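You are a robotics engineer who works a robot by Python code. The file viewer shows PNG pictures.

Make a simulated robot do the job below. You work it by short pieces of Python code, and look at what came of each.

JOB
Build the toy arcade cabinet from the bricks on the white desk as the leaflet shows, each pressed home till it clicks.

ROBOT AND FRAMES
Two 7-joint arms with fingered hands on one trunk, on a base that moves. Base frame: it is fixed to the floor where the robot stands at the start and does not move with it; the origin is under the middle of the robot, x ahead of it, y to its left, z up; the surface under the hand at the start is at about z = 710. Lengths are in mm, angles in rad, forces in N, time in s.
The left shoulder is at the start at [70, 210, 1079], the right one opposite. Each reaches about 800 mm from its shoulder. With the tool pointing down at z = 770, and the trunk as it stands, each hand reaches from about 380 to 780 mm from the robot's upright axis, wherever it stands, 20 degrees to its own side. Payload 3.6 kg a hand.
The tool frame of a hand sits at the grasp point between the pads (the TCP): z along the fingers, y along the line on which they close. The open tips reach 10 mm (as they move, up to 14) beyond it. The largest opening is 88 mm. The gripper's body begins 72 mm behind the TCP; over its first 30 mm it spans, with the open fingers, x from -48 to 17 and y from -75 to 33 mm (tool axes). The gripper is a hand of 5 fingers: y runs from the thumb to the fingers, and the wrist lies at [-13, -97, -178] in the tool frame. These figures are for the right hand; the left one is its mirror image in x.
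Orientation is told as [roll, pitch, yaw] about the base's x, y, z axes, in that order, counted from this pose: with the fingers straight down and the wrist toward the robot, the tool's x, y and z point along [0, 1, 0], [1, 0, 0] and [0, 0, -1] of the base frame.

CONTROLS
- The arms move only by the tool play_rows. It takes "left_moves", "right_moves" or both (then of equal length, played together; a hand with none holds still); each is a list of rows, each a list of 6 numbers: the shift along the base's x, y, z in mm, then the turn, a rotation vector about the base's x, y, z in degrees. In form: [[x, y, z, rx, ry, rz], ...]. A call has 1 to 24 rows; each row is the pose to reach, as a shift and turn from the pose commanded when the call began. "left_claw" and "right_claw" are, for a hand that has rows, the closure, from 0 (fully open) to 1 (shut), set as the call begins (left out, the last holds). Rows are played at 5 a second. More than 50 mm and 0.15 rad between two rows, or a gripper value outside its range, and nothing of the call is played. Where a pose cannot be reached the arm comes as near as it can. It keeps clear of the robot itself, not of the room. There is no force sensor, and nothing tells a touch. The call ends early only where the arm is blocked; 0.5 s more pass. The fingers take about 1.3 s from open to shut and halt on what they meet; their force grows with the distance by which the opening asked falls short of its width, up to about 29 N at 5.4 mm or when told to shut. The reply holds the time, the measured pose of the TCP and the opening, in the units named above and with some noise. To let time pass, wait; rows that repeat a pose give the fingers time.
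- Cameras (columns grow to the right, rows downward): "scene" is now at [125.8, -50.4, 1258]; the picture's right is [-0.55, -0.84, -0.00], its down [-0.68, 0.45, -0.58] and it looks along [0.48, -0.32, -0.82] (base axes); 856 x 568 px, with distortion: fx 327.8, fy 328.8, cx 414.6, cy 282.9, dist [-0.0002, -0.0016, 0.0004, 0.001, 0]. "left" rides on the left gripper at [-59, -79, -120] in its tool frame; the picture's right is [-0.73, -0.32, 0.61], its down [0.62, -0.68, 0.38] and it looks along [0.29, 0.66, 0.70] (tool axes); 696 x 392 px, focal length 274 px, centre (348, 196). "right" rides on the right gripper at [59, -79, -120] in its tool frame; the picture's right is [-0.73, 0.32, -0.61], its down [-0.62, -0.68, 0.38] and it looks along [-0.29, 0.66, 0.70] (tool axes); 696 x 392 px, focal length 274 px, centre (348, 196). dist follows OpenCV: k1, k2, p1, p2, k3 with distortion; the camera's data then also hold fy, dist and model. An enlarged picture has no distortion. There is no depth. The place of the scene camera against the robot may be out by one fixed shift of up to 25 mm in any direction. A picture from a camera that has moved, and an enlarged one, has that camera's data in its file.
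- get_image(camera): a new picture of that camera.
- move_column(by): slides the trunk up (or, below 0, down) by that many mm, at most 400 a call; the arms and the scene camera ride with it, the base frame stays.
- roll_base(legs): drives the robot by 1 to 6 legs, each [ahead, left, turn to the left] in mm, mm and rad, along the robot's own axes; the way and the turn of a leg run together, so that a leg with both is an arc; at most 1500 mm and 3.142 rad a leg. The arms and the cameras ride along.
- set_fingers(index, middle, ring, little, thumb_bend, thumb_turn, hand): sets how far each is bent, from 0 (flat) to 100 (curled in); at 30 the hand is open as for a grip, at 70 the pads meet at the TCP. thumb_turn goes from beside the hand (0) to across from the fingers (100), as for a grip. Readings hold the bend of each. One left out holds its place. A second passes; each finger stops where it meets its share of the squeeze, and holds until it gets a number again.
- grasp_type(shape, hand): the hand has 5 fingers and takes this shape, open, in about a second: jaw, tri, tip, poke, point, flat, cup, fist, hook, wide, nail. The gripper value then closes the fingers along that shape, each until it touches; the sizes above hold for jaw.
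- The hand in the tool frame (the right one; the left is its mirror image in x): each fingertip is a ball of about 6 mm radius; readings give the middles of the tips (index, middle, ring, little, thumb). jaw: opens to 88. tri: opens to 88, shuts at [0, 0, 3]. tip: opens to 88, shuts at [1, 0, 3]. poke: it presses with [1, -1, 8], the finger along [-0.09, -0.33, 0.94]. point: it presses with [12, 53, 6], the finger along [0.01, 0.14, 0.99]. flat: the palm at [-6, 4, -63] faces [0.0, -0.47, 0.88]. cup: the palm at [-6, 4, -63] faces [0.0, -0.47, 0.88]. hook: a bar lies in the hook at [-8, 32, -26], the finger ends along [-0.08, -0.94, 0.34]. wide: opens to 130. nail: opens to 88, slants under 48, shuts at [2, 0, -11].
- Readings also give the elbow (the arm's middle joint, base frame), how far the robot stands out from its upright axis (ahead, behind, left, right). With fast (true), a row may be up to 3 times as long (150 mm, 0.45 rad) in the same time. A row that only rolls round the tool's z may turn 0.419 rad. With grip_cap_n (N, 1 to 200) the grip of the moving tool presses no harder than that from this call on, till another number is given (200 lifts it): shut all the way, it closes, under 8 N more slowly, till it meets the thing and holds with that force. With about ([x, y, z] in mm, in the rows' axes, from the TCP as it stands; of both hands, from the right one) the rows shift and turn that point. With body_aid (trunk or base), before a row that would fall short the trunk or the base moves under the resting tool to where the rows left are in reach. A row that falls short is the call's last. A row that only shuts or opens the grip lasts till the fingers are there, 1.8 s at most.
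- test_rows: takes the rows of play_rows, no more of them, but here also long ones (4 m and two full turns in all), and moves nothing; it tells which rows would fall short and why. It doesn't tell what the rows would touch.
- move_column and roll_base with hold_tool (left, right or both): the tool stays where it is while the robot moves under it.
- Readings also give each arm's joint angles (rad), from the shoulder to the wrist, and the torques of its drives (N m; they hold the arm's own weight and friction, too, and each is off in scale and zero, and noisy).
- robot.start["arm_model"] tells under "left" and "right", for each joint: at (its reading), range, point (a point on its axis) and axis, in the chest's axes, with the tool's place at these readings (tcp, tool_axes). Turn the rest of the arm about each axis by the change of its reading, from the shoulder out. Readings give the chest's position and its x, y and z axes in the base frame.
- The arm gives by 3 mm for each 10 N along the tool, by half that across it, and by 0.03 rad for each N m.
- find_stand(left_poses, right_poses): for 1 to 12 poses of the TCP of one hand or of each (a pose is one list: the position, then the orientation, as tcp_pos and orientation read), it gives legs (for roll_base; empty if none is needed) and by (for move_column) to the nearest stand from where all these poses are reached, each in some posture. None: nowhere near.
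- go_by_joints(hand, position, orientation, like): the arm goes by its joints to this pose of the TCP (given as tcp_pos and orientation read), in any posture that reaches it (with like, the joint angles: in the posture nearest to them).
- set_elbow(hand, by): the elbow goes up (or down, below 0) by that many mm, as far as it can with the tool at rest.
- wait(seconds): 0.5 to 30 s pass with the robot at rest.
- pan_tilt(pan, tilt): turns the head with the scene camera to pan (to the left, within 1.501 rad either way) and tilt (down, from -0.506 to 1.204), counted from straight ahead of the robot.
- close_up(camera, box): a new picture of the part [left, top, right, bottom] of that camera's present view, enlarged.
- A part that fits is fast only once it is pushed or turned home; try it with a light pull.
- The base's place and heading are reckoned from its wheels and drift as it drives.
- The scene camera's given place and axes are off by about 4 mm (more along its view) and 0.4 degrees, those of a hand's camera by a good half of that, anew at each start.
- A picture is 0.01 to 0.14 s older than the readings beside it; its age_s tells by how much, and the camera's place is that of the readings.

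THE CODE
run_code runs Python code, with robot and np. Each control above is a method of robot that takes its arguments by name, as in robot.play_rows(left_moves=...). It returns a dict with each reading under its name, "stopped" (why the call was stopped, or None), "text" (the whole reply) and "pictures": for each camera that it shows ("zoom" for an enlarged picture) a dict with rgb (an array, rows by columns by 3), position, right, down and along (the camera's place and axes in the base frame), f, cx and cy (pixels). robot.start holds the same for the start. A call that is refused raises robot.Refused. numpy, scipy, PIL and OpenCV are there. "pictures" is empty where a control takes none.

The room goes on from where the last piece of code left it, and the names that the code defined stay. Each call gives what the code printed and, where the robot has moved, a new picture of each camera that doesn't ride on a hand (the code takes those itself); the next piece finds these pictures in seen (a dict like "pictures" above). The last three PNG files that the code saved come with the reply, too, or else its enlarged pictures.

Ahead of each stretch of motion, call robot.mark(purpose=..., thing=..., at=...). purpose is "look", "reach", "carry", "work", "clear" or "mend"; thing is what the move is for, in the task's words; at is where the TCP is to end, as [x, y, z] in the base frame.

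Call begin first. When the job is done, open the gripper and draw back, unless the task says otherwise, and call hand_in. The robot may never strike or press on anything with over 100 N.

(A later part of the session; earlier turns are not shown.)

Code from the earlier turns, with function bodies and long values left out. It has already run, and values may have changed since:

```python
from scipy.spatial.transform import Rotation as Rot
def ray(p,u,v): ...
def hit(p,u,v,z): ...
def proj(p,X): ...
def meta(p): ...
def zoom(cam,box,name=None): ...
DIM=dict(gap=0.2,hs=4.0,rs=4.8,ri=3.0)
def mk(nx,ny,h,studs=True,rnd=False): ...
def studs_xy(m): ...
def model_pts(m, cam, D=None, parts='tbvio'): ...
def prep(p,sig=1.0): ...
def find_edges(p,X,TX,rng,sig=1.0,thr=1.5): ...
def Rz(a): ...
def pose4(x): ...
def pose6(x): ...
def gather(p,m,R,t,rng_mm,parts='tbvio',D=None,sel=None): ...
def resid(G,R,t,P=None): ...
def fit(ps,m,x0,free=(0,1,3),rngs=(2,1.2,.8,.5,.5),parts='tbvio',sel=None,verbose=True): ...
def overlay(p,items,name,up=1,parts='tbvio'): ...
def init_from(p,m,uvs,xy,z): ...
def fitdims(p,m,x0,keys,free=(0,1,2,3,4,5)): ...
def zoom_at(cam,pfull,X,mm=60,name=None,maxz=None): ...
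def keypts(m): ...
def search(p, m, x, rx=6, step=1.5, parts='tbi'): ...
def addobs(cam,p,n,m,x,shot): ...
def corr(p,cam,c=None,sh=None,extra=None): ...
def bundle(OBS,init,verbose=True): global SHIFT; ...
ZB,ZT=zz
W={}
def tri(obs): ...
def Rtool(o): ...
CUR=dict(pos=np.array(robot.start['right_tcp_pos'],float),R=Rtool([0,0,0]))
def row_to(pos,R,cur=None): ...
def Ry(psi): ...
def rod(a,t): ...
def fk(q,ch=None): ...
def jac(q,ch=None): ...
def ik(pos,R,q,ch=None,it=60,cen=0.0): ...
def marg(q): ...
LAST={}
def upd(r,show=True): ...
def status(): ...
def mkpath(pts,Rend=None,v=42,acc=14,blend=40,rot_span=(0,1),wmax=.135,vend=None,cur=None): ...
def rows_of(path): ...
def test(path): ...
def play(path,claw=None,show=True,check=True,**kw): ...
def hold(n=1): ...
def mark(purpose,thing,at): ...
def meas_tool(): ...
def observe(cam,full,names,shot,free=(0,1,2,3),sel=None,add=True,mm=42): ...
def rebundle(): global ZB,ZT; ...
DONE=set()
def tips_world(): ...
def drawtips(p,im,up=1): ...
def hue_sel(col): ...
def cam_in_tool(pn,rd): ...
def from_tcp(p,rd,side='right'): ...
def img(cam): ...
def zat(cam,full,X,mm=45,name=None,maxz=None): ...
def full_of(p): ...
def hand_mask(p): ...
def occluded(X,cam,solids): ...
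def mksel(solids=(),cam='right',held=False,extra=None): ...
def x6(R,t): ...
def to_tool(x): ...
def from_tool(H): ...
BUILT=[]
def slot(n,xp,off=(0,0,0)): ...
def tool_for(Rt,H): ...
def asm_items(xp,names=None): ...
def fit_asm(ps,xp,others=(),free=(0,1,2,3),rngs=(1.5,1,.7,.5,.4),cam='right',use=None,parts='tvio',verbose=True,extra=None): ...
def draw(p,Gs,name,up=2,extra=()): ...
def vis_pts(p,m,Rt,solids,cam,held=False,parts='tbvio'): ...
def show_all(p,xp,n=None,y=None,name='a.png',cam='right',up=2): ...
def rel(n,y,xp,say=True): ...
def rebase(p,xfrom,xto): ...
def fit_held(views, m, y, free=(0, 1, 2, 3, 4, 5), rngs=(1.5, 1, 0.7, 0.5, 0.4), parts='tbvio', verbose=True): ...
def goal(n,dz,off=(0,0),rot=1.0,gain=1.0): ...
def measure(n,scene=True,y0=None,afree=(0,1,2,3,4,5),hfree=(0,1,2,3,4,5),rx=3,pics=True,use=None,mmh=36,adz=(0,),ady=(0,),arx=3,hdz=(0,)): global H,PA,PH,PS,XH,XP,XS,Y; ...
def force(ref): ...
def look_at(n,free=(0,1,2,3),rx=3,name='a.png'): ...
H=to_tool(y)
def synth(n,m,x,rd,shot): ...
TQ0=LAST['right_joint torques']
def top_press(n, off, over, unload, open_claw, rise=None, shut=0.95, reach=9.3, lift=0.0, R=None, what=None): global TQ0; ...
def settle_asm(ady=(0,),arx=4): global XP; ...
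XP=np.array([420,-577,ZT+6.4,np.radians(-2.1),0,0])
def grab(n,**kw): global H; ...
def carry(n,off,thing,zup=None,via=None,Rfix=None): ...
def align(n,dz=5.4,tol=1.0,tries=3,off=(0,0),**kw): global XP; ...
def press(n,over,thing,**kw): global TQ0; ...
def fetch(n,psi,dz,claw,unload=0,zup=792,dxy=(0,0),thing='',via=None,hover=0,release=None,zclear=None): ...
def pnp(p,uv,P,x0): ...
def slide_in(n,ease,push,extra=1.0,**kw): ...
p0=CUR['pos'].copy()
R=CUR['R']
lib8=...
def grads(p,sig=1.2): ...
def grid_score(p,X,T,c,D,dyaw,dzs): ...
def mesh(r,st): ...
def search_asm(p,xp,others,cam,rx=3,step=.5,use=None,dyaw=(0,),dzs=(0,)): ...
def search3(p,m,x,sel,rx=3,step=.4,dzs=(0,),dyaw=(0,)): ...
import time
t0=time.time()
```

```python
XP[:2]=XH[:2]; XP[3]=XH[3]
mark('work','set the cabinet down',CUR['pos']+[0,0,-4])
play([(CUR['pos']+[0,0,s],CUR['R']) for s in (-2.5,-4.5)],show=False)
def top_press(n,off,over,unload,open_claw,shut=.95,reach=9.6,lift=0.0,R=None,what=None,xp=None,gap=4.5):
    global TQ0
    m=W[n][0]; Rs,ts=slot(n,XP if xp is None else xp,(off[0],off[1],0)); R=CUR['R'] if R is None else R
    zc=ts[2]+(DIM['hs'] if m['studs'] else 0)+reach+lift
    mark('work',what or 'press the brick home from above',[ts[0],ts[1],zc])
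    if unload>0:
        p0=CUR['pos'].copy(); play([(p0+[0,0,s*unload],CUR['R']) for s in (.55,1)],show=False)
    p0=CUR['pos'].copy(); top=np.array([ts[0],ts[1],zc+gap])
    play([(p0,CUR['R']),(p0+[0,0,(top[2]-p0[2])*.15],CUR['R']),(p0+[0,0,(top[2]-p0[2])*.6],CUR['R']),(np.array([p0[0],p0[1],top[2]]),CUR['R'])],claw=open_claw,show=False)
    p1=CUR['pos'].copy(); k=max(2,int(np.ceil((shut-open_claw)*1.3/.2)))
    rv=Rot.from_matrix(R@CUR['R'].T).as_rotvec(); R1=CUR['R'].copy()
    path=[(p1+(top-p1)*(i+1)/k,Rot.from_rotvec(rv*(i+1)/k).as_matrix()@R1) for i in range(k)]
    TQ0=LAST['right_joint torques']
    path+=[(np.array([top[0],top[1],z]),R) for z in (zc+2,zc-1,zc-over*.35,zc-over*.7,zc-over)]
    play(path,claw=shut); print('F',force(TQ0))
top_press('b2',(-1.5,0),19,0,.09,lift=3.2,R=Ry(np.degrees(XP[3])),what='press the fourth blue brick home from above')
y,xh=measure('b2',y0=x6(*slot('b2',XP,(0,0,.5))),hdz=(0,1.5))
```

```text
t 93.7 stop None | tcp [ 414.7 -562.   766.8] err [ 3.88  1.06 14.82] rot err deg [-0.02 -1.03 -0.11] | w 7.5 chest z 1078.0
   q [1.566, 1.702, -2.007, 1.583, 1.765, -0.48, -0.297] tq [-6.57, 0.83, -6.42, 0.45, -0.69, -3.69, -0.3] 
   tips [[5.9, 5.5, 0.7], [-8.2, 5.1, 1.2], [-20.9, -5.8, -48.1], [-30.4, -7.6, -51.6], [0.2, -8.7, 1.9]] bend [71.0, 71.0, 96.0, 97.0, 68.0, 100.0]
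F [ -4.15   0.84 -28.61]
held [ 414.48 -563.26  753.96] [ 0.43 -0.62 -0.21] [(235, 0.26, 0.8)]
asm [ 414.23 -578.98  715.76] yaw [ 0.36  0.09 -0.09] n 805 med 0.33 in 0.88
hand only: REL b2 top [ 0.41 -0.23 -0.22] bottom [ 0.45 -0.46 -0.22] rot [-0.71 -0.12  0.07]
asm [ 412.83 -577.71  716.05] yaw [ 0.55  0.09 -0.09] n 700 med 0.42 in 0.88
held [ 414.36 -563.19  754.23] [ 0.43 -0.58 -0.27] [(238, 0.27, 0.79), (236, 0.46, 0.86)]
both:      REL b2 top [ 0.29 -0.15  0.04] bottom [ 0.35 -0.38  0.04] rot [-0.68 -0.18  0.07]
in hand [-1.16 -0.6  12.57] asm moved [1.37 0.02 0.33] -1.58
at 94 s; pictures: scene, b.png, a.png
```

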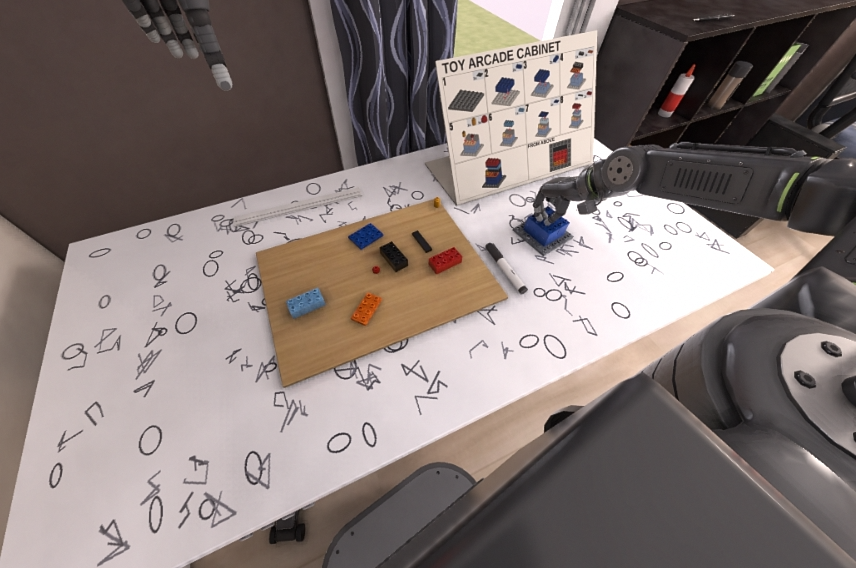

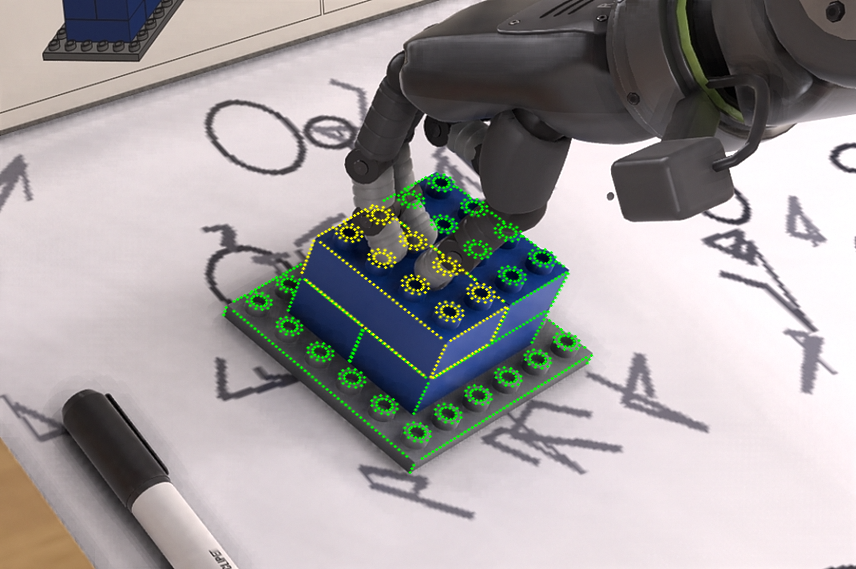

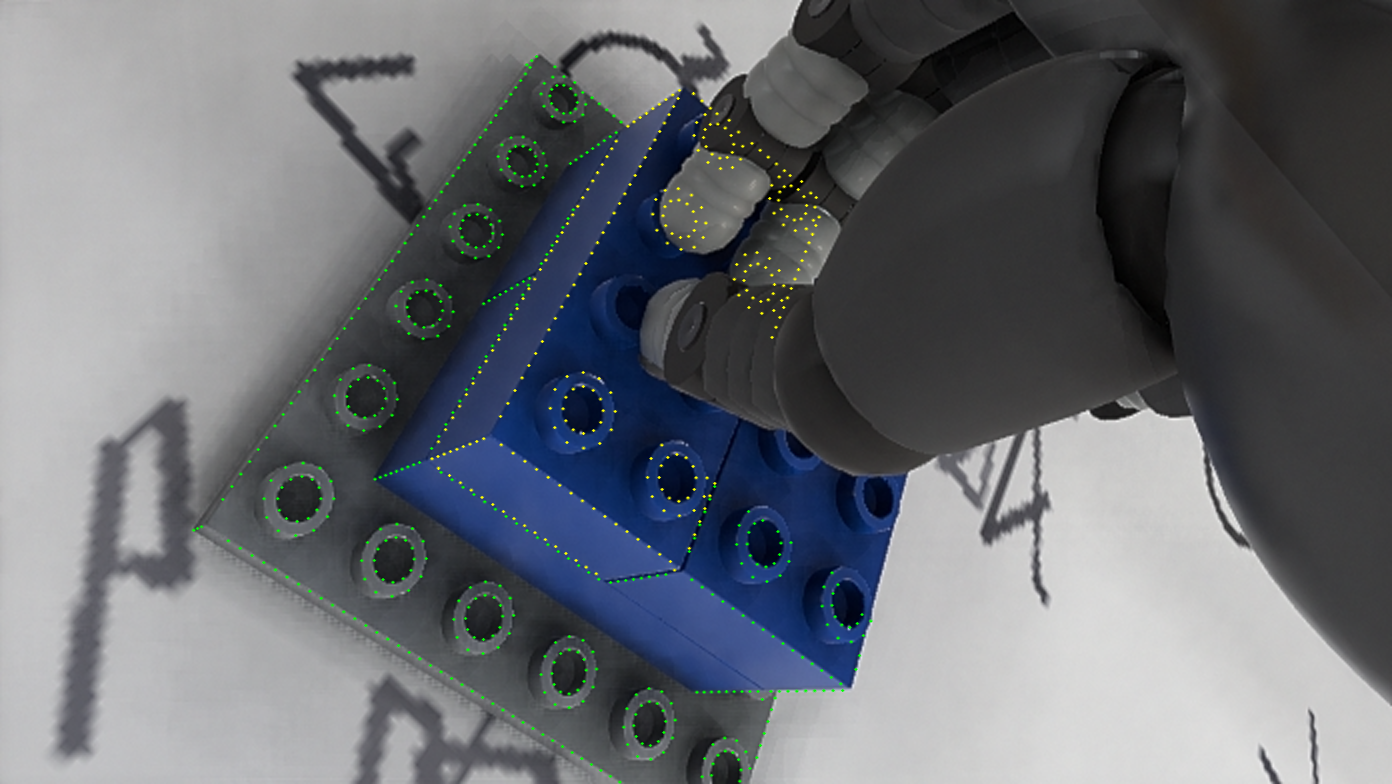

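```python
XP[:2]=XH[:2]; XP[3]=XH[3]; BUILT.append('b2'); DONE.add('b2')
Rc=img('right'); Rp,tp=pose6(XH)
zat('right',Rc,tp+Rp@[-32,5,20],22,'a.png',maxz=7); zat('right',Rc,tp+Rp@[0,32,20],24,'b.png',maxz=7)
Sc=img('scene'); u,v=proj(Sc,tp+[0,0,22])[0]; zoom('scene',[u-36,v-24,u+36,v+24],'c.png');
```

```text
at 94 s; pictures: a.png, b.png, c.png
```

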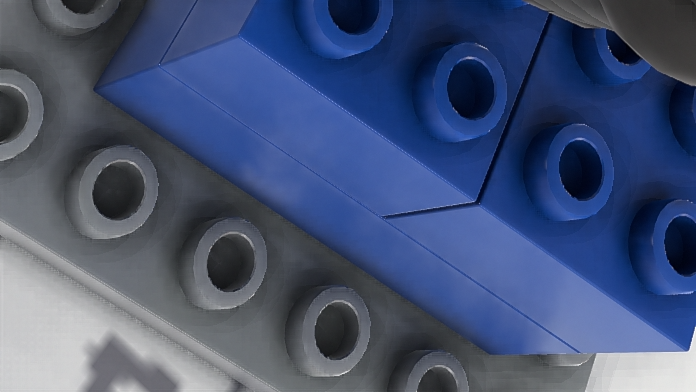

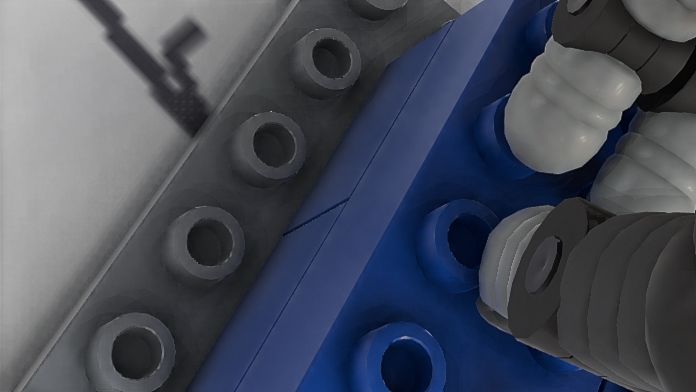

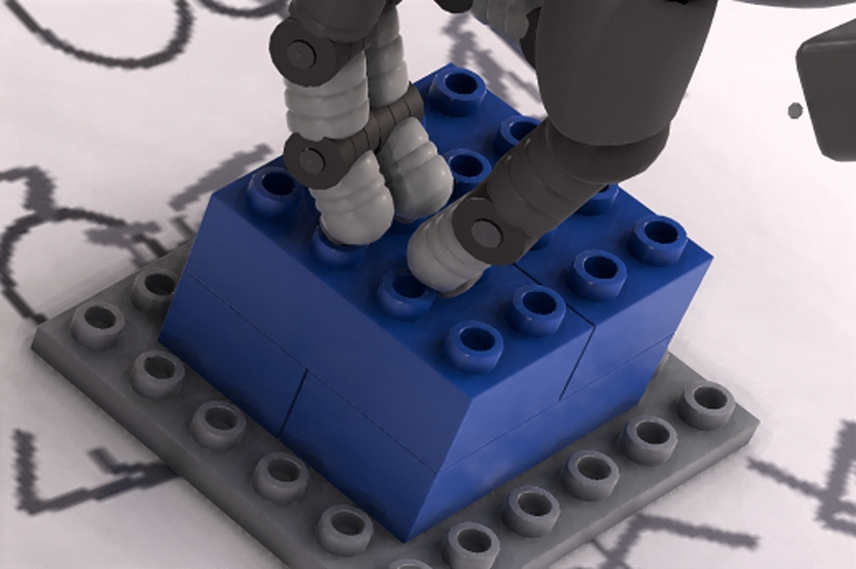

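```python
g=fetch('orange',-58.7,2.8,.12,unload=15,thing='orange 2x4 plate',hover=3.5,zup=785)
y=look_at('orange')
```

```text
16
t 98.6 stop None | tcp [ 455.4 -144.4  731.3] err [-0.35  1.53  1.44] rot err deg [-0.13 -0.01  0.14] | w 76.8 chest z 1080.6
   q [1.808, 0.22, -2.456, 1.922, 1.213, -1.314, 2.806] tq [11.83, 0.48, 3.18, 0.13, -0.23, -0.43, 0.09] 
   tips [[8.0, 44.5, 2.9], [-7.0, 44.6, 3.2], [-20.8, -4.7, -46.2], [-31.1, -7.4, -52.5], [0.3, -45.9, 1.5]] bend [35.0, 35.0, 95.0, 96.0, 35.0, 98.0]
held [ 455.36 -145.66  724.42] [-58.92   0.     0.  ] [(236, 0.25, 0.99)]
in tool [-0.68  1.04  6.88] rot [0.11 0.06 0.36] vs map [-0.39  0.28  0.86]
at 99 s; pictures: scene, a.png
```

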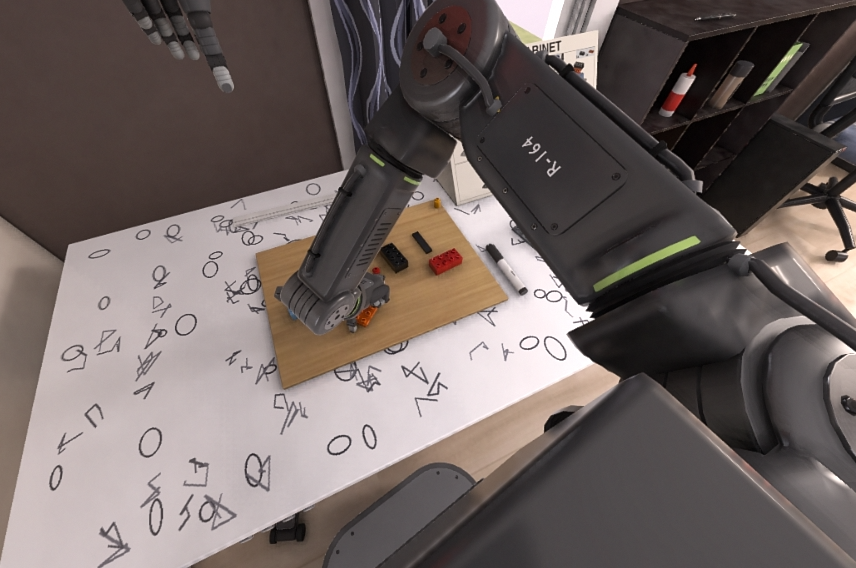

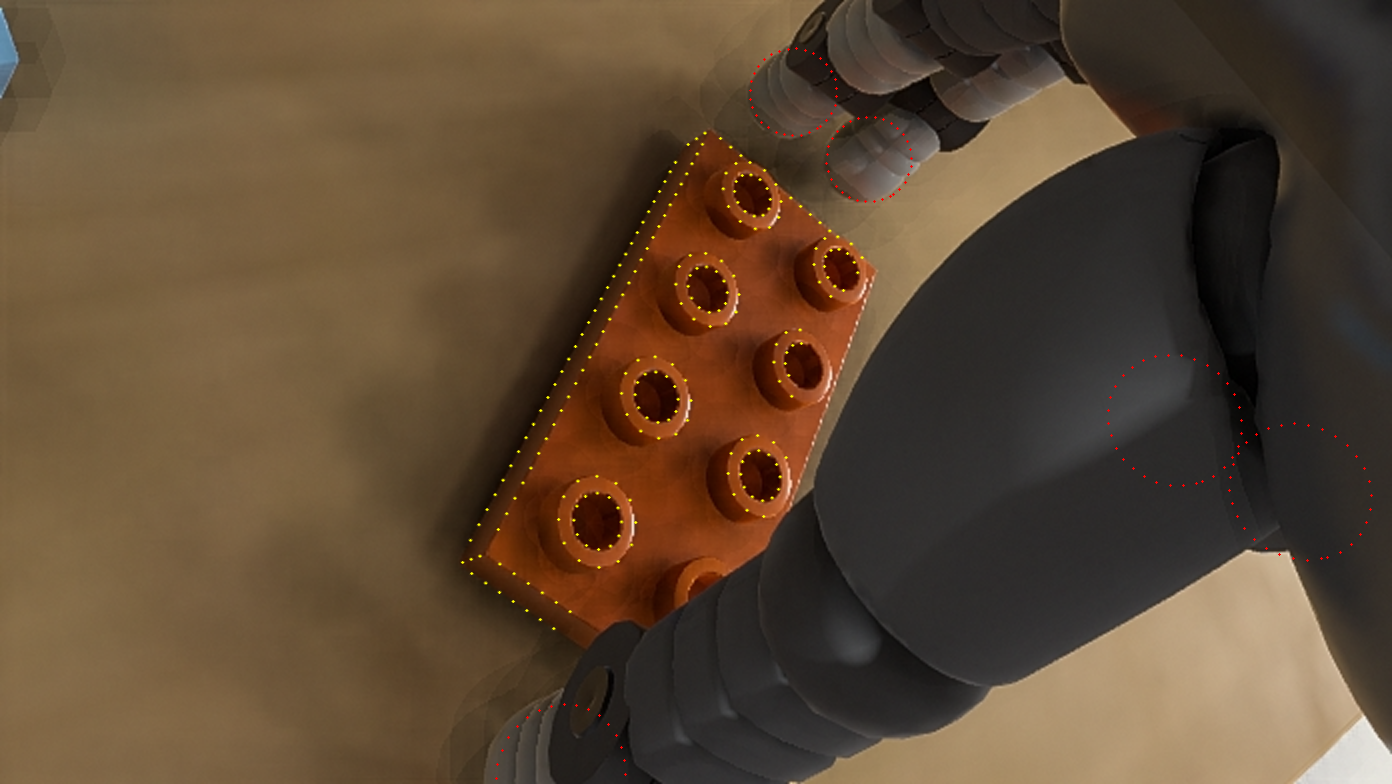

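```python
TQ0=LAST['right_joint torques']
g=CUR['pos']+CUR['R']@np.array([-.5,.8,4.6]); play([(g,CUR['R'])]); print('F',force(TQ0))
y=look_at('orange',name='b.png')
grab('orange',grip_cap_n=14); print('F',force(TQ0))
```

```text
t 99.2 stop None | tcp [ 455.8 -147.2  726.5] err [ 0.06 -0.33  1.24] rot err deg [-0.31 -0.26  0.32] | w 76.2 chest z 1080.9
   q [1.799, 0.22, -2.459, 1.915, 1.204, -1.314, 2.81] tq [10.25, -0.12, 2.27, 0.03, -0.11, 0.0, 0.04] 
   tips [[8.0, 44.5, 2.9], [-7.0, 44.6, 3.2], [-20.8, -4.7, -46.2], [-31.1, -7.4, -52.5], [0.3, -45.9, 1.5]] bend [35.0, 35.0, 95.0, 96.0, 35.0, 98.0]
F [ 0.99  0.25 -5.34]
held [ 455.63 -147.37  722.5 ] [-58.79   0.     0.  ] [(225, 0.26, 0.98)]
in tool [-0.24  0.03  4.  ] rot [ 0.4  -0.06  0.4 ] vs map [-0.12 -1.44 -1.06]
t 100.1 stop None | tcp [ 455.4 -146.9  729. ] err [-0.34 -0.03  3.74] rot err deg [-0.41 -0.32  0.32] | w 61.5 chest z 1080.9
   q [1.801, 0.22, -2.461, 1.915, 1.203, -1.314, 2.808] tq [9.86, -0.76, 3.15, 0.65, 0.08, 0.64, 0.03] 
   tips [[8.0, 36.6, 3.4], [-7.4, 40.8, 3.3], [-20.8, -4.7, -46.2], [-31.1, -7.4, -52.5], [0.4, -38.0, 1.7]] bend [43.0, 39.0, 95.0, 96.0, 43.0, 99.0]
held [ 454.86 -147.07  724.56] [-57.51  -0.64  -0.42] [(207, 0.22, 0.98)]
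in tool [-0.55 -0.18  4.44] rot [-0.25 -0.04 -0.87] vs map [-0.89 -1.14  1.  ]
F [-0.26  2.52 -5.34]
at 100 s; pictures: scene, b.png, c.png
```

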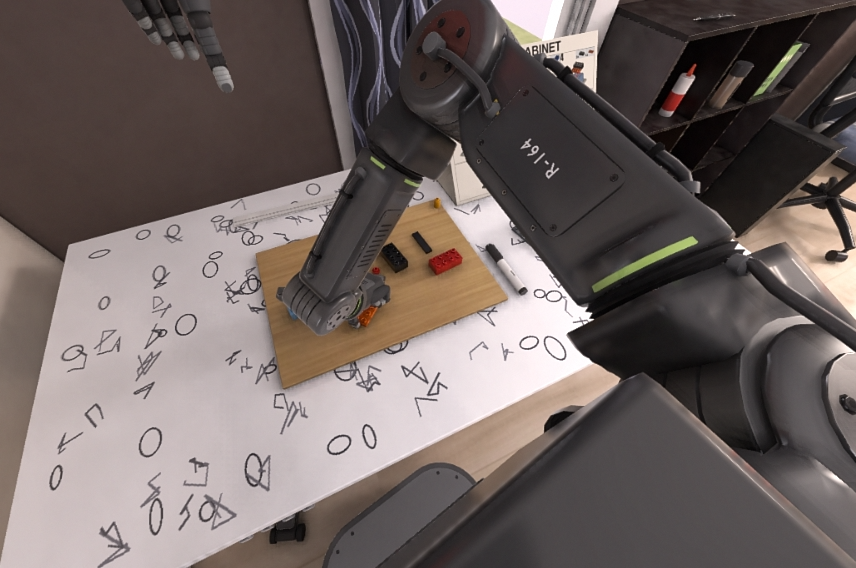

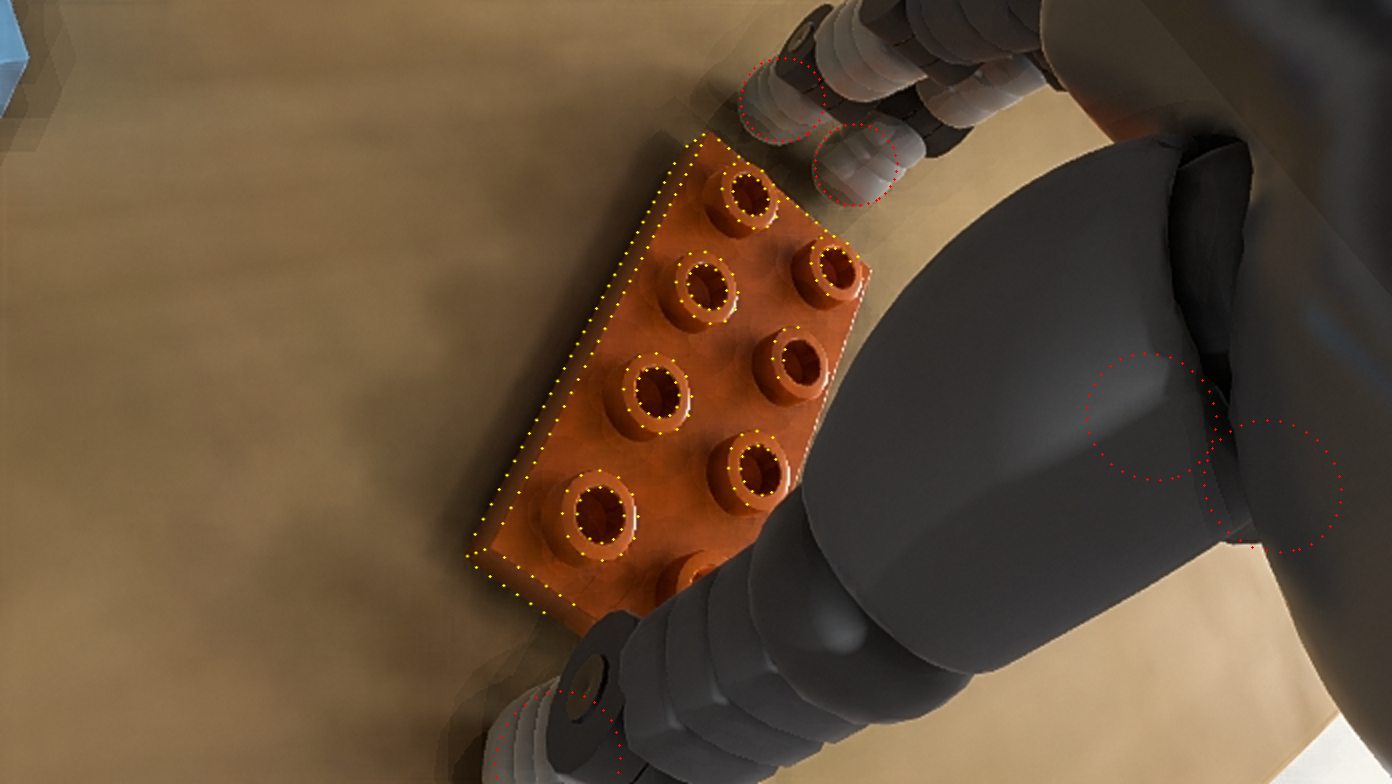

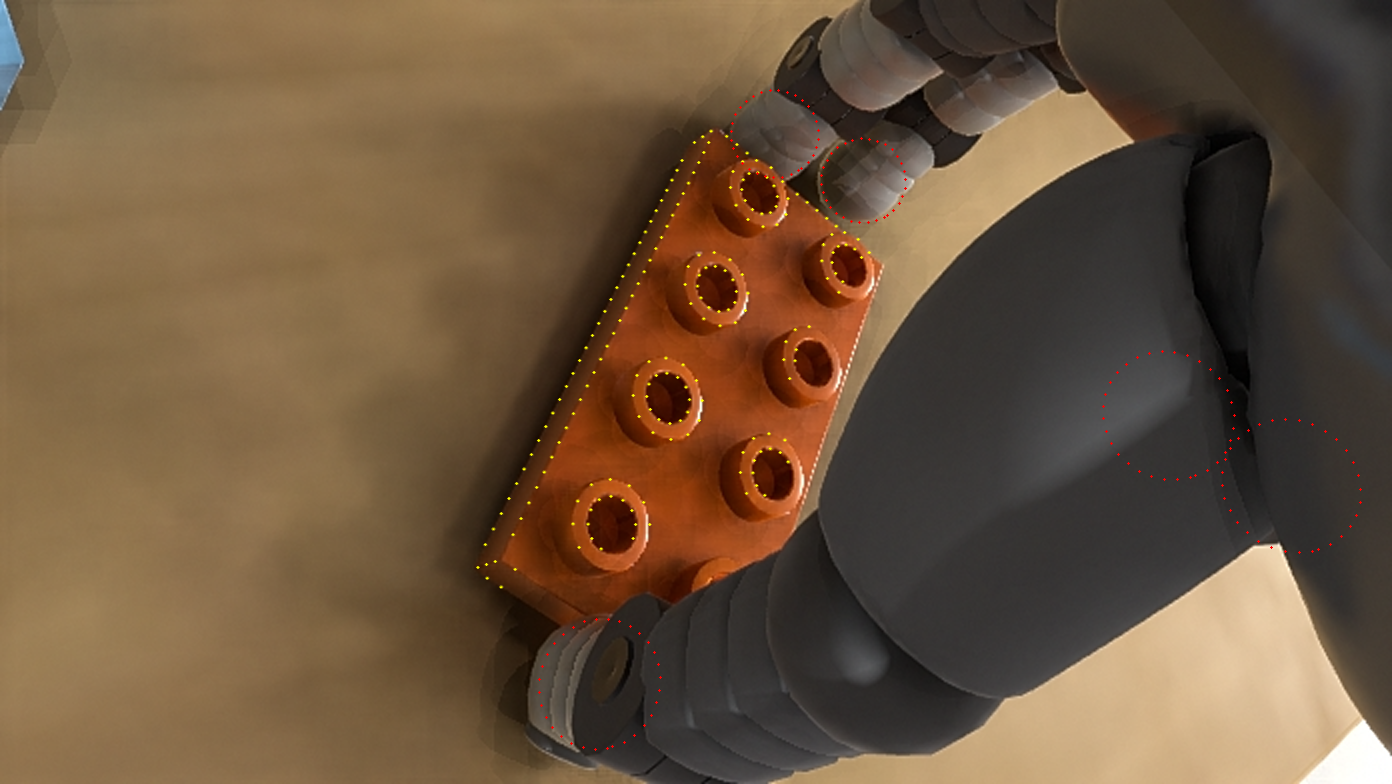

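```python
mark('carry','orange 2x4 plate',slot('orange',XP)[1]+[0,0,4])
p0=CUR['pos'].copy(); R=CUR['R']
play([(p0+[0,0,s],R) for s in (1.5,3,6,10)])
def look_held(n,name='a.png'):
    global H
    old=W[n][1].copy(); W[n][1]=from_tool(H); y=look_at(n,free=(0,1,2,3,4,5) if not W[n][0]['rnd'] else (0,1,2,4,5),rx=4,name=name); W[n][1]=old; H=to_tool(y); return y
y=look_held('orange')
```

```text
t 101.5 stop None | tcp [ 454.8 -146.5  736.9] err [-0.94  0.37  1.64] rot err deg [-0.18 -0.25  0.32] | w 45.1 chest z 1080.9
   q [1.822, 0.232, -2.45, 1.937, 1.213, -1.323, 2.805] tq [10.57, -0.23, 2.63, 0.2, -0.1, -0.08, 0.02] 
   tips [[7.1, 27.7, 3.3], [-7.3, 30.8, 3.5], [-20.6, -6.5, -50.9], [-29.7, -7.7, -55.5], [0.4, -28.1, 2.6]] bend [49.0, 48.0, 99.0, 100.0, 51.0, 100.0]
held [ 456.3  -143.15  732.15] [-57.58  -2.37   0.29] [(140, 0.59, 0.69)]
in tool [ 3.03 -2.09  4.75] rot [-1.57 -1.62 -0.81] vs map [ 2.05  3.5  -0.31]
at 102 s; pictures: scene, a.png
```

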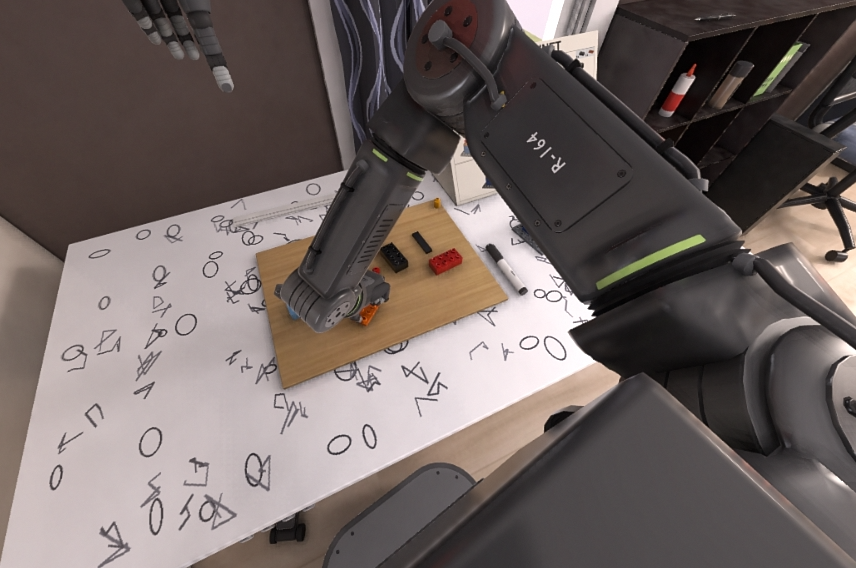

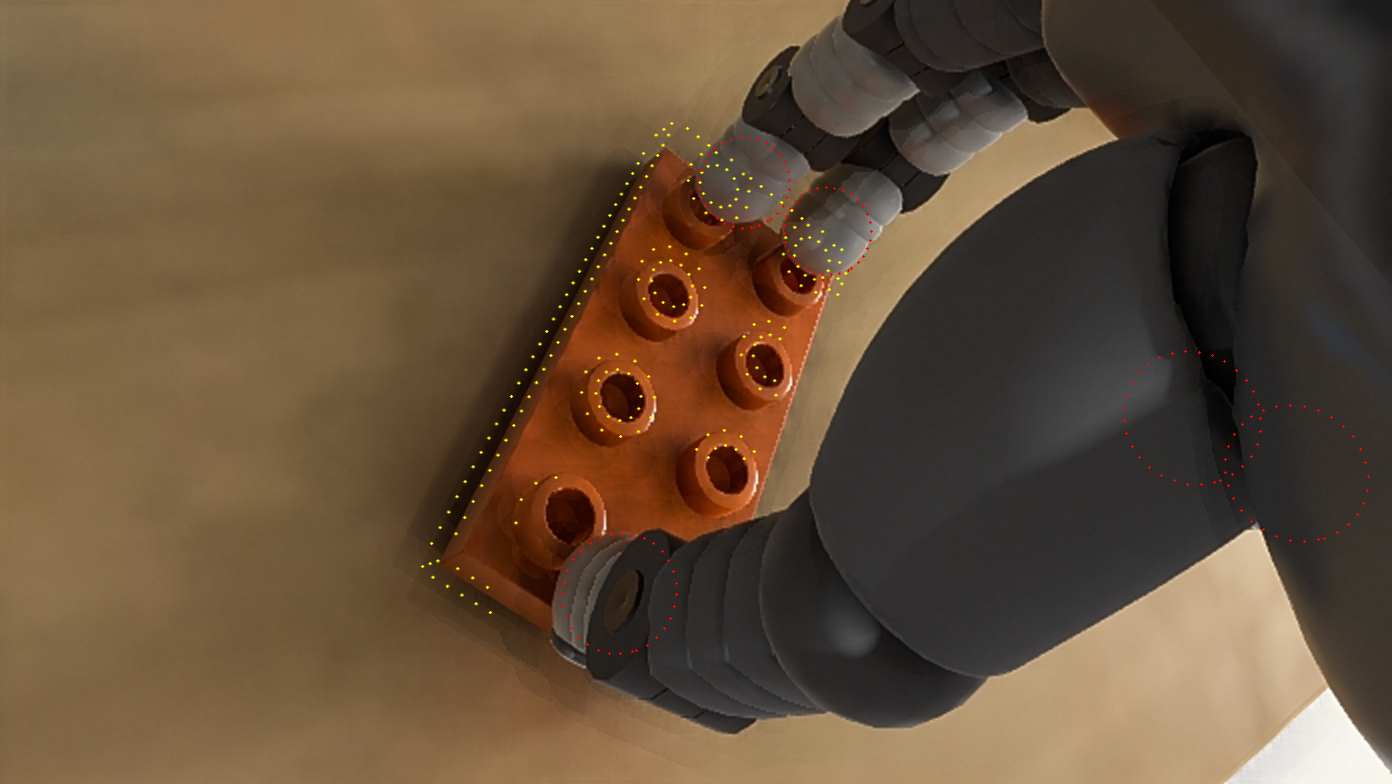

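```python
mark('mend','take the orange plate again',W['orange'][1][:3]+[0,0,4])
play(hold(1),claw=.19,grip_cap_n=200)
y=look_at('orange',rx=5)
```

```text
t 103.0 stop None | tcp [ 456.1 -147.2  735.6] err [ 0.36 -0.33  0.34] rot err deg [-0.02 -0.08  0.32] | w 72.3 chest z 1081.0
   q [1.82, 0.232, -2.45, 1.936, 1.213, -1.319, 2.803] tq [12.24, 0.3, 3.19, 0.25, -0.18, -0.49, 0.02] 
   tips [[6.6, 40.8, 3.1], [-6.9, 41.5, 4.2], [-20.2, -6.3, -47.7], [-30.0, -6.9, -52.5], [0.1, -41.6, 2.8]] bend [38.0, 37.0, 95.0, 96.0, 37.0, 99.0]
held [ 461.08 -149.86  724.83] [-63.76   0.     0.  ] [(211, 0.48, 0.74)]
in tool [ 2.83  4.86 10.78] rot [ 0.05 -0.06  5.37] vs map [ 5.33 -3.93  1.27]
at 103 s; pictures: scene, a.png
```

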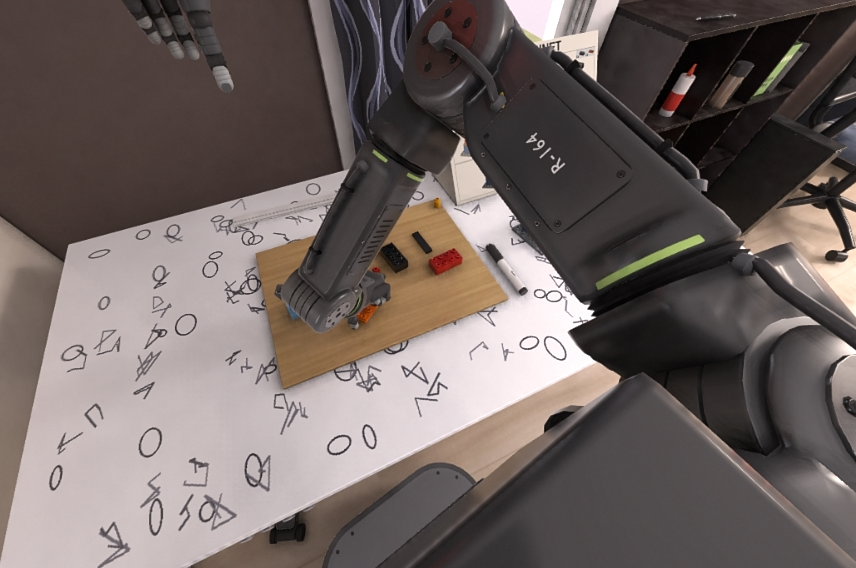

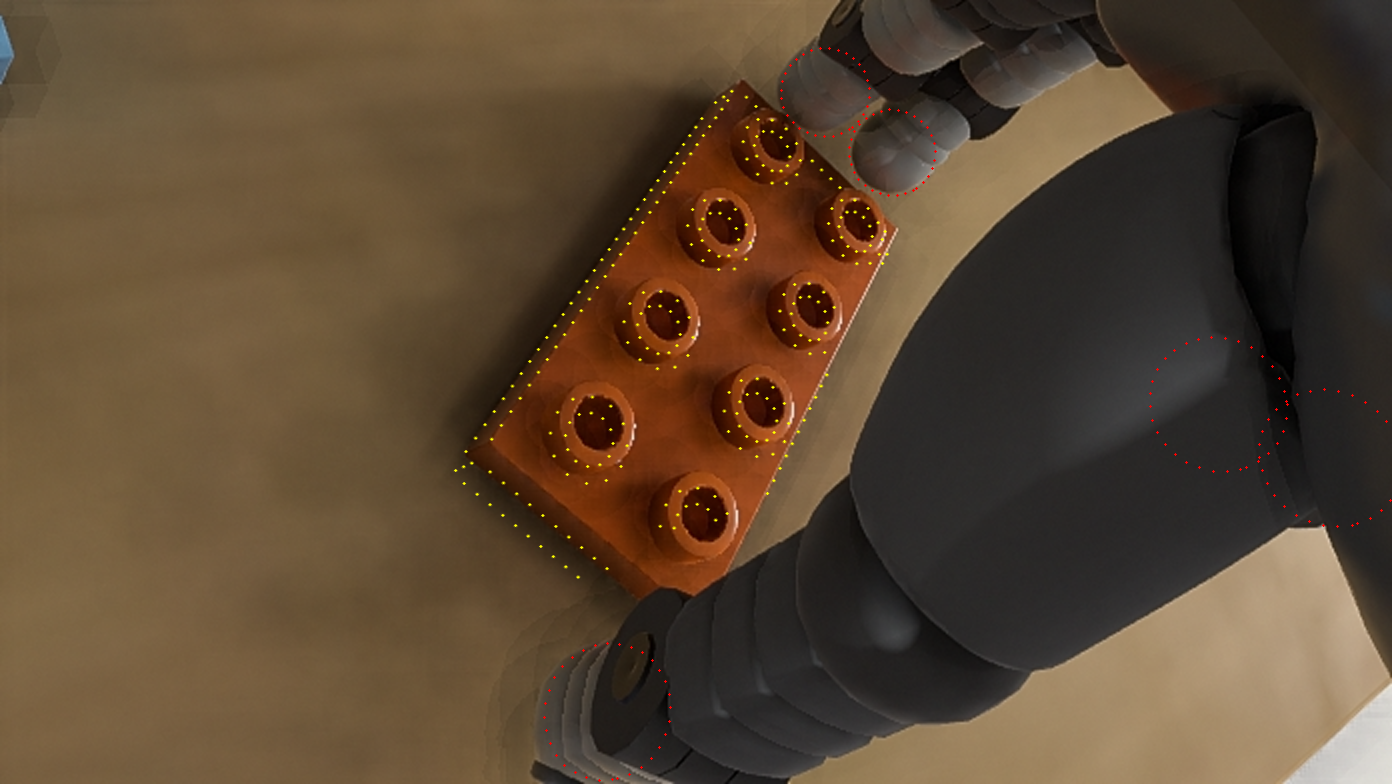

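```python
W['orange'][1]=np.array([462,-152,ZB+6.4,np.radians(-63.8),0,0])
y=look_at('orange',rx=5); W['orange'][1]=y.copy()
y=look_at('orange',rx=2,free=(0,1,2,3,4,5))
```

```text
held [ 462.07 -152.26  724.1 ] [-63.76   0.     0.  ] [(291, 0.23, 0.97)]
in tool [ 2.42  7.43 11.51] rot [ 0.05 -0.06  5.38] vs map [ 0.07 -0.26  0.53]
held [ 462.1  -152.51  723.76] [-63.68  -0.17  -0.13] [(293, 0.23, 0.97)]
in tool [ 2.32  7.66 11.85] rot [-0.16 -0.03  5.29] vs map [ 0.03 -0.25 -0.33]
at 103 s; pictures: a.png
```

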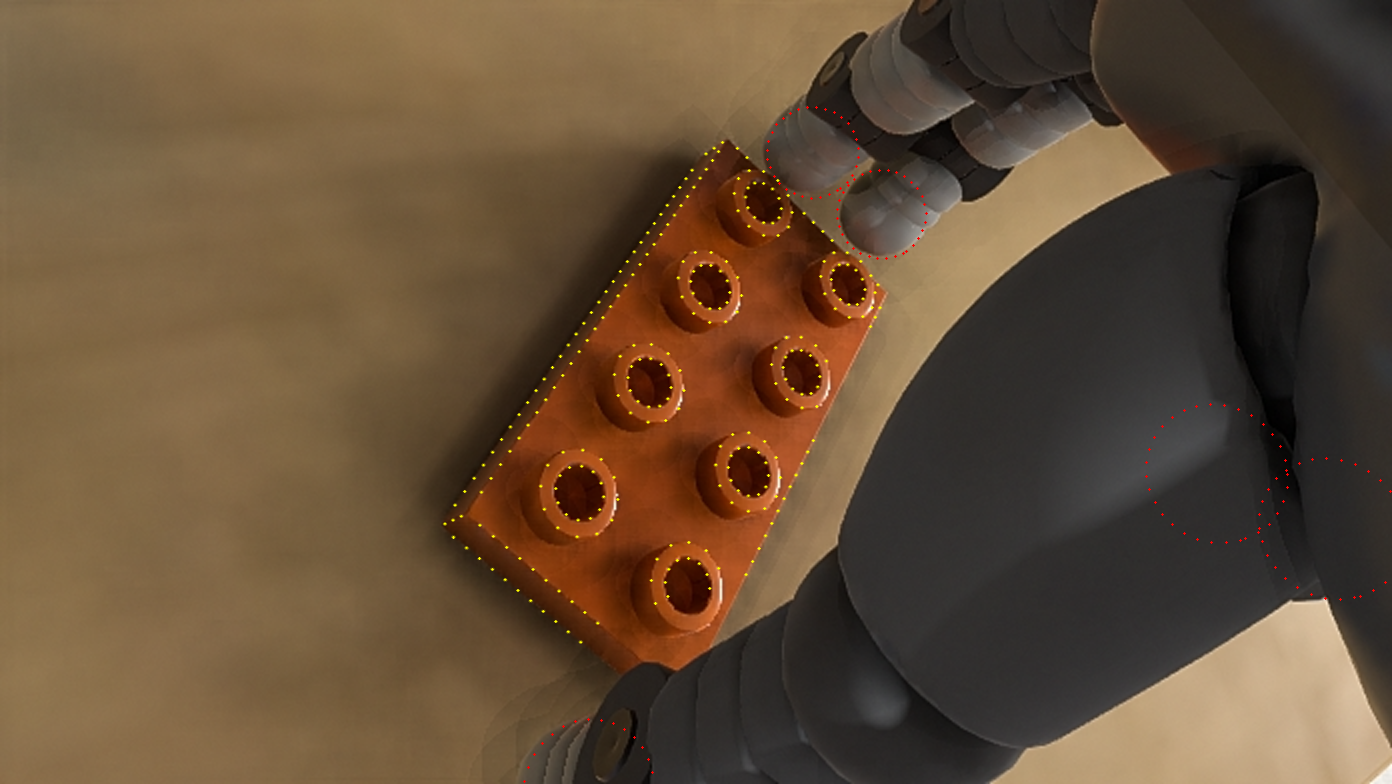

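```python
Rn=Ry(-63.5)@Rot.from_euler('x',-.6,degrees=True).as_matrix()
d=CUR['R']@np.array([2.3,7.4,0]); p0=CUR['pos'].copy()
TQ0=LAST['right_joint torques']
play([(p0+d*.8,Rn),(p0+d+[0,0,-2],Rn),(p0+d+[0,0,-6],Rn),(p0+d+[0,0,-8.2],Rn)]); print('F',force(TQ0))
y=look_at('orange',name='b.png')
```

```text
t 104.0 stop None | tcp [ 461.7 -151.1  729.5] err [0.15 0.9  2.44] rot err deg [ 0.13 -0.19 -0.04] | w 71.8 chest z 1081.1
   q [1.787, 0.23, -2.442, 1.874, 1.251, -1.34, 2.827] tq [11.02, -0.37, 2.92, -0.06, -0.19, -0.11, 0.09] 
   tips [[6.6, 40.8, 3.1], [-7.7, 41.9, 3.2], [-20.2, -6.3, -47.7], [-30.0, -6.9, -52.5], [0.1, -41.6, 2.8]] bend [38.0, 37.0, 95.0, 96.0, 37.0, 99.0]
F [ 1.5   1.06 -4.54]
held [ 461.59 -151.06  725.18] [-63.78   0.     0.  ] [(223, 0.25, 0.99)]
in tool [-0.1  -0.13  4.32] rot [ 0.57 -0.23  0.24] vs map [-0.48  1.2   1.08]
at 104 s; pictures: scene, b.png
```

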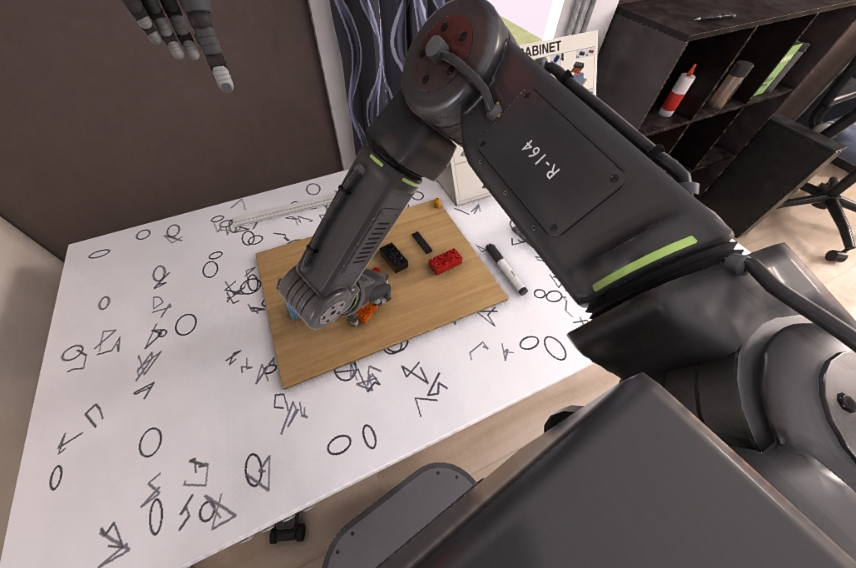

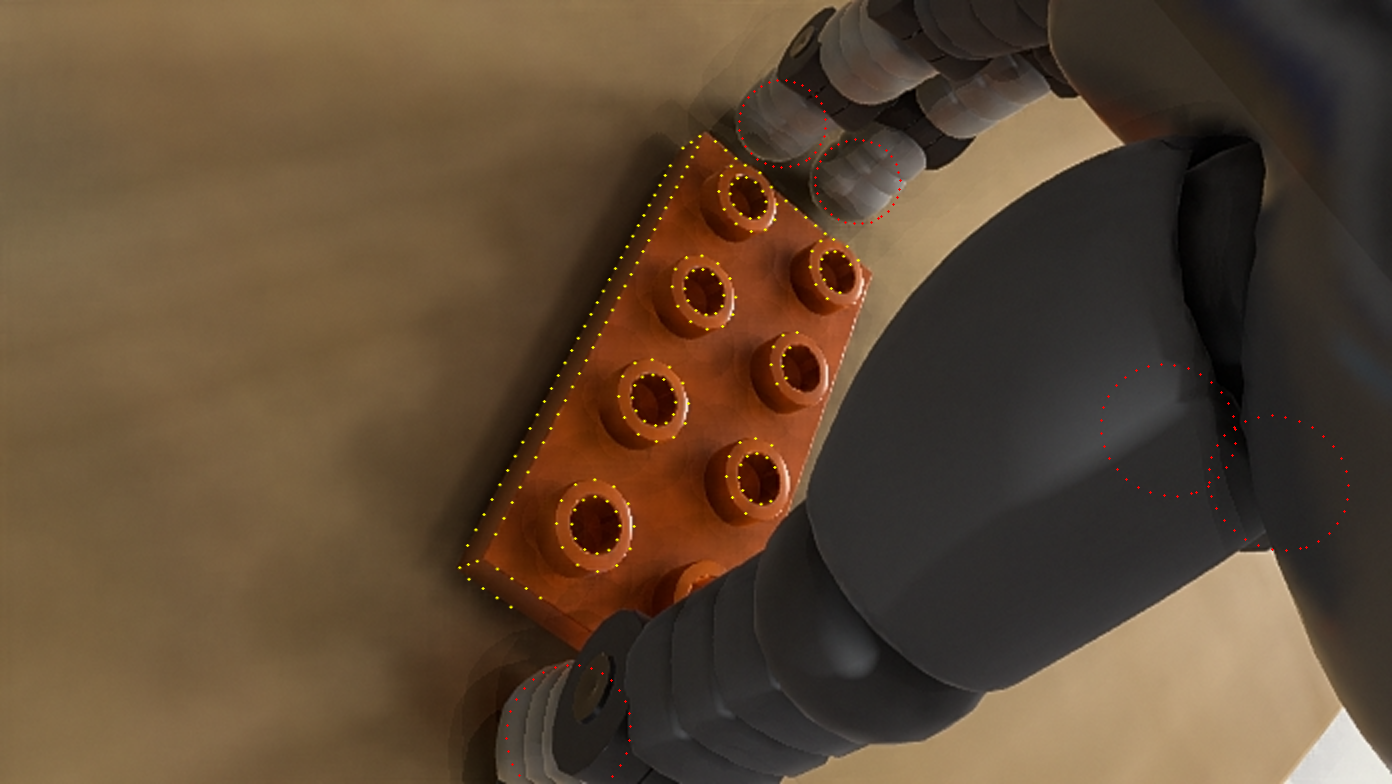

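```python
grab('orange'); print('F',force(TQ0))
```

```text
t 104.8 stop None | tcp [ 461.9 -151.2  729.2] err [0.35 0.8  2.14] rot err deg [ 0.13 -0.19 -0.04] | w 60.3 chest z 1081.0
   q [1.785, 0.23, -2.442, 1.874, 1.251, -1.34, 2.827] tq [11.05, 0.06, 3.23, 0.34, -0.09, 0.06, 0.03] 
   tips [[7.1, 35.0, 3.1], [-6.4, 36.0, 2.9], [-20.2, -6.3, -47.7], [-30.0, -6.9, -52.5], [-0.4, -39.1, 2.1]] bend [44.0, 43.0, 95.0, 96.0, 41.0, 99.0]
held [ 460.96 -150.1   724.64] [-62.35  -0.49   0.06] [(211, 0.2, 0.98)]
in tool [-0.37 -1.45  4.55] rot [ 0.16 -0.5  -1.2 ] vs map [-1.12  2.16  0.54]
F [ 0.47  1.06 -3.46]
at 105 s; pictures: scene, c.png
```

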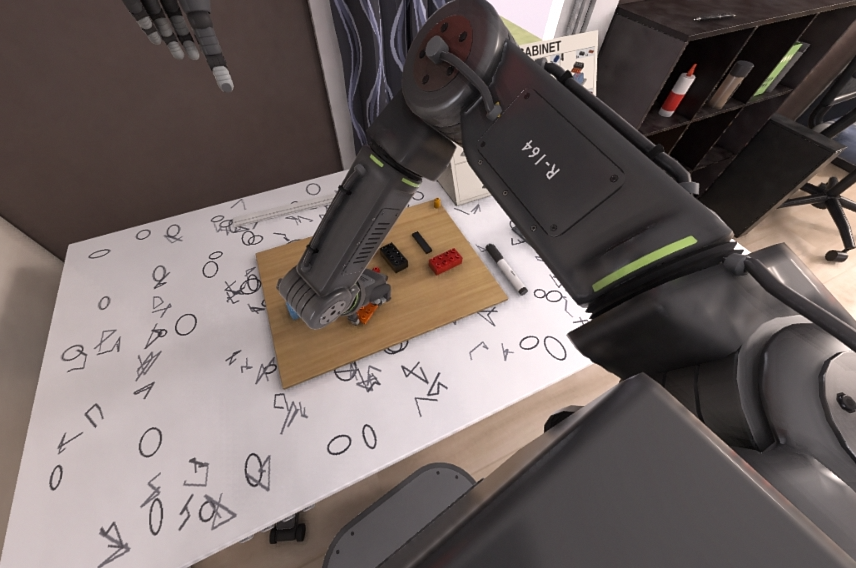

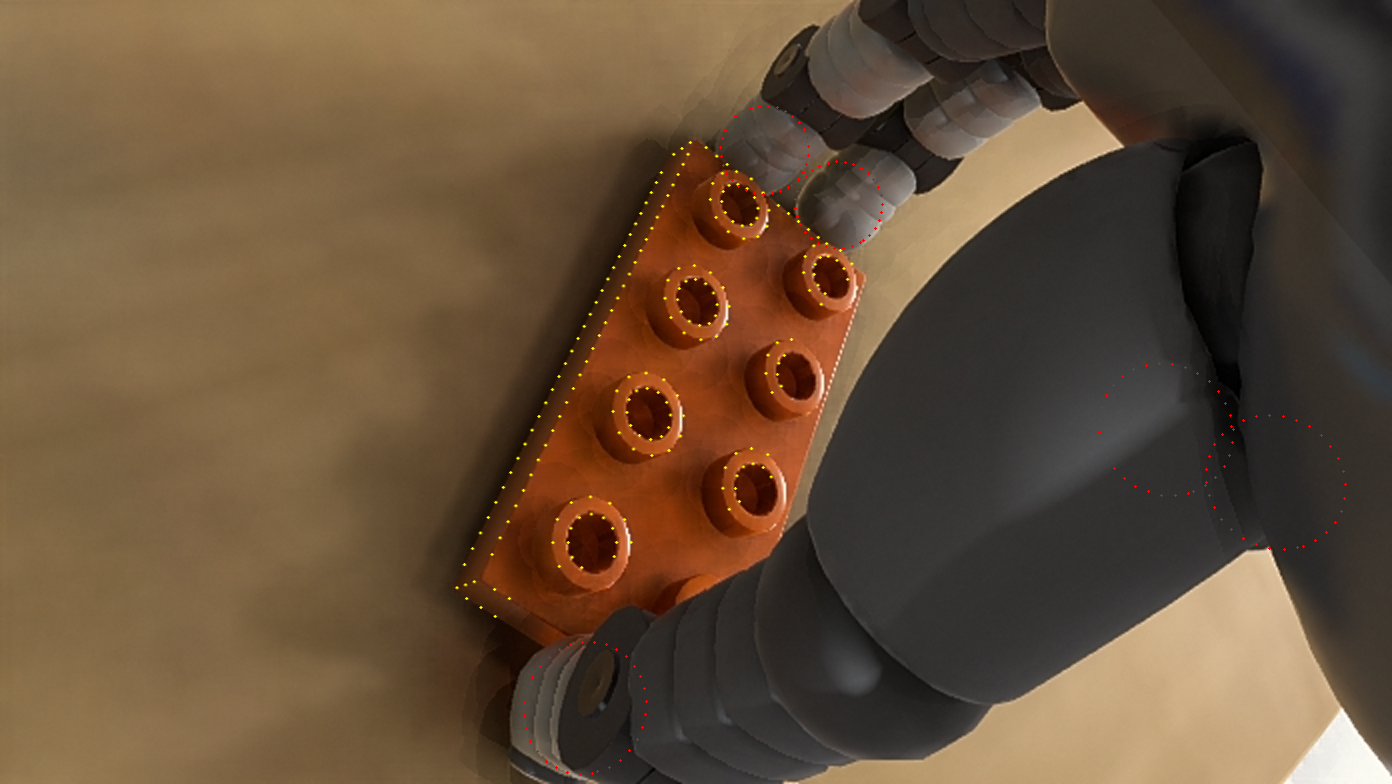

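```python
r=robot.wait(seconds=0.7); upd(r); print('F',force(TQ0)); y=look_held('orange')
```

```text
t 105.5 stop None | tcp [ 462.  -150.3  733.1] err [0.45 1.7  6.04] rot err deg [ 0.28 -0.5  -0.04] | w 45.0 chest z 1080.8
   q [1.794, 0.234, -2.438, 1.878, 1.253, -1.34, 2.824] tq [7.14, 0.41, 1.25, 0.91, 0.47, 0.97, -0.19] 
   tips [[7.1, 29.7, 3.1], [-7.0, 30.5, 2.3], [-19.7, -6.5, -50.2], [-29.8, -7.3, -54.5], [-0.6, -29.0, 2.4]] bend [48.0, 48.0, 98.0, 98.0, 50.0, 100.0]
F [  0.46  -0.14 -13.58]
held [ 461.08 -149.77  724.17] [-63.31  -0.21   0.08] [(197, 0.2, 0.95)]
in tool [-0.68 -0.97  8.91] rot [ 0.42 -0.74 -0.23] vs map [-0.   -0.58 -4.36]
at 106 s; pictures: scene, a.png
```

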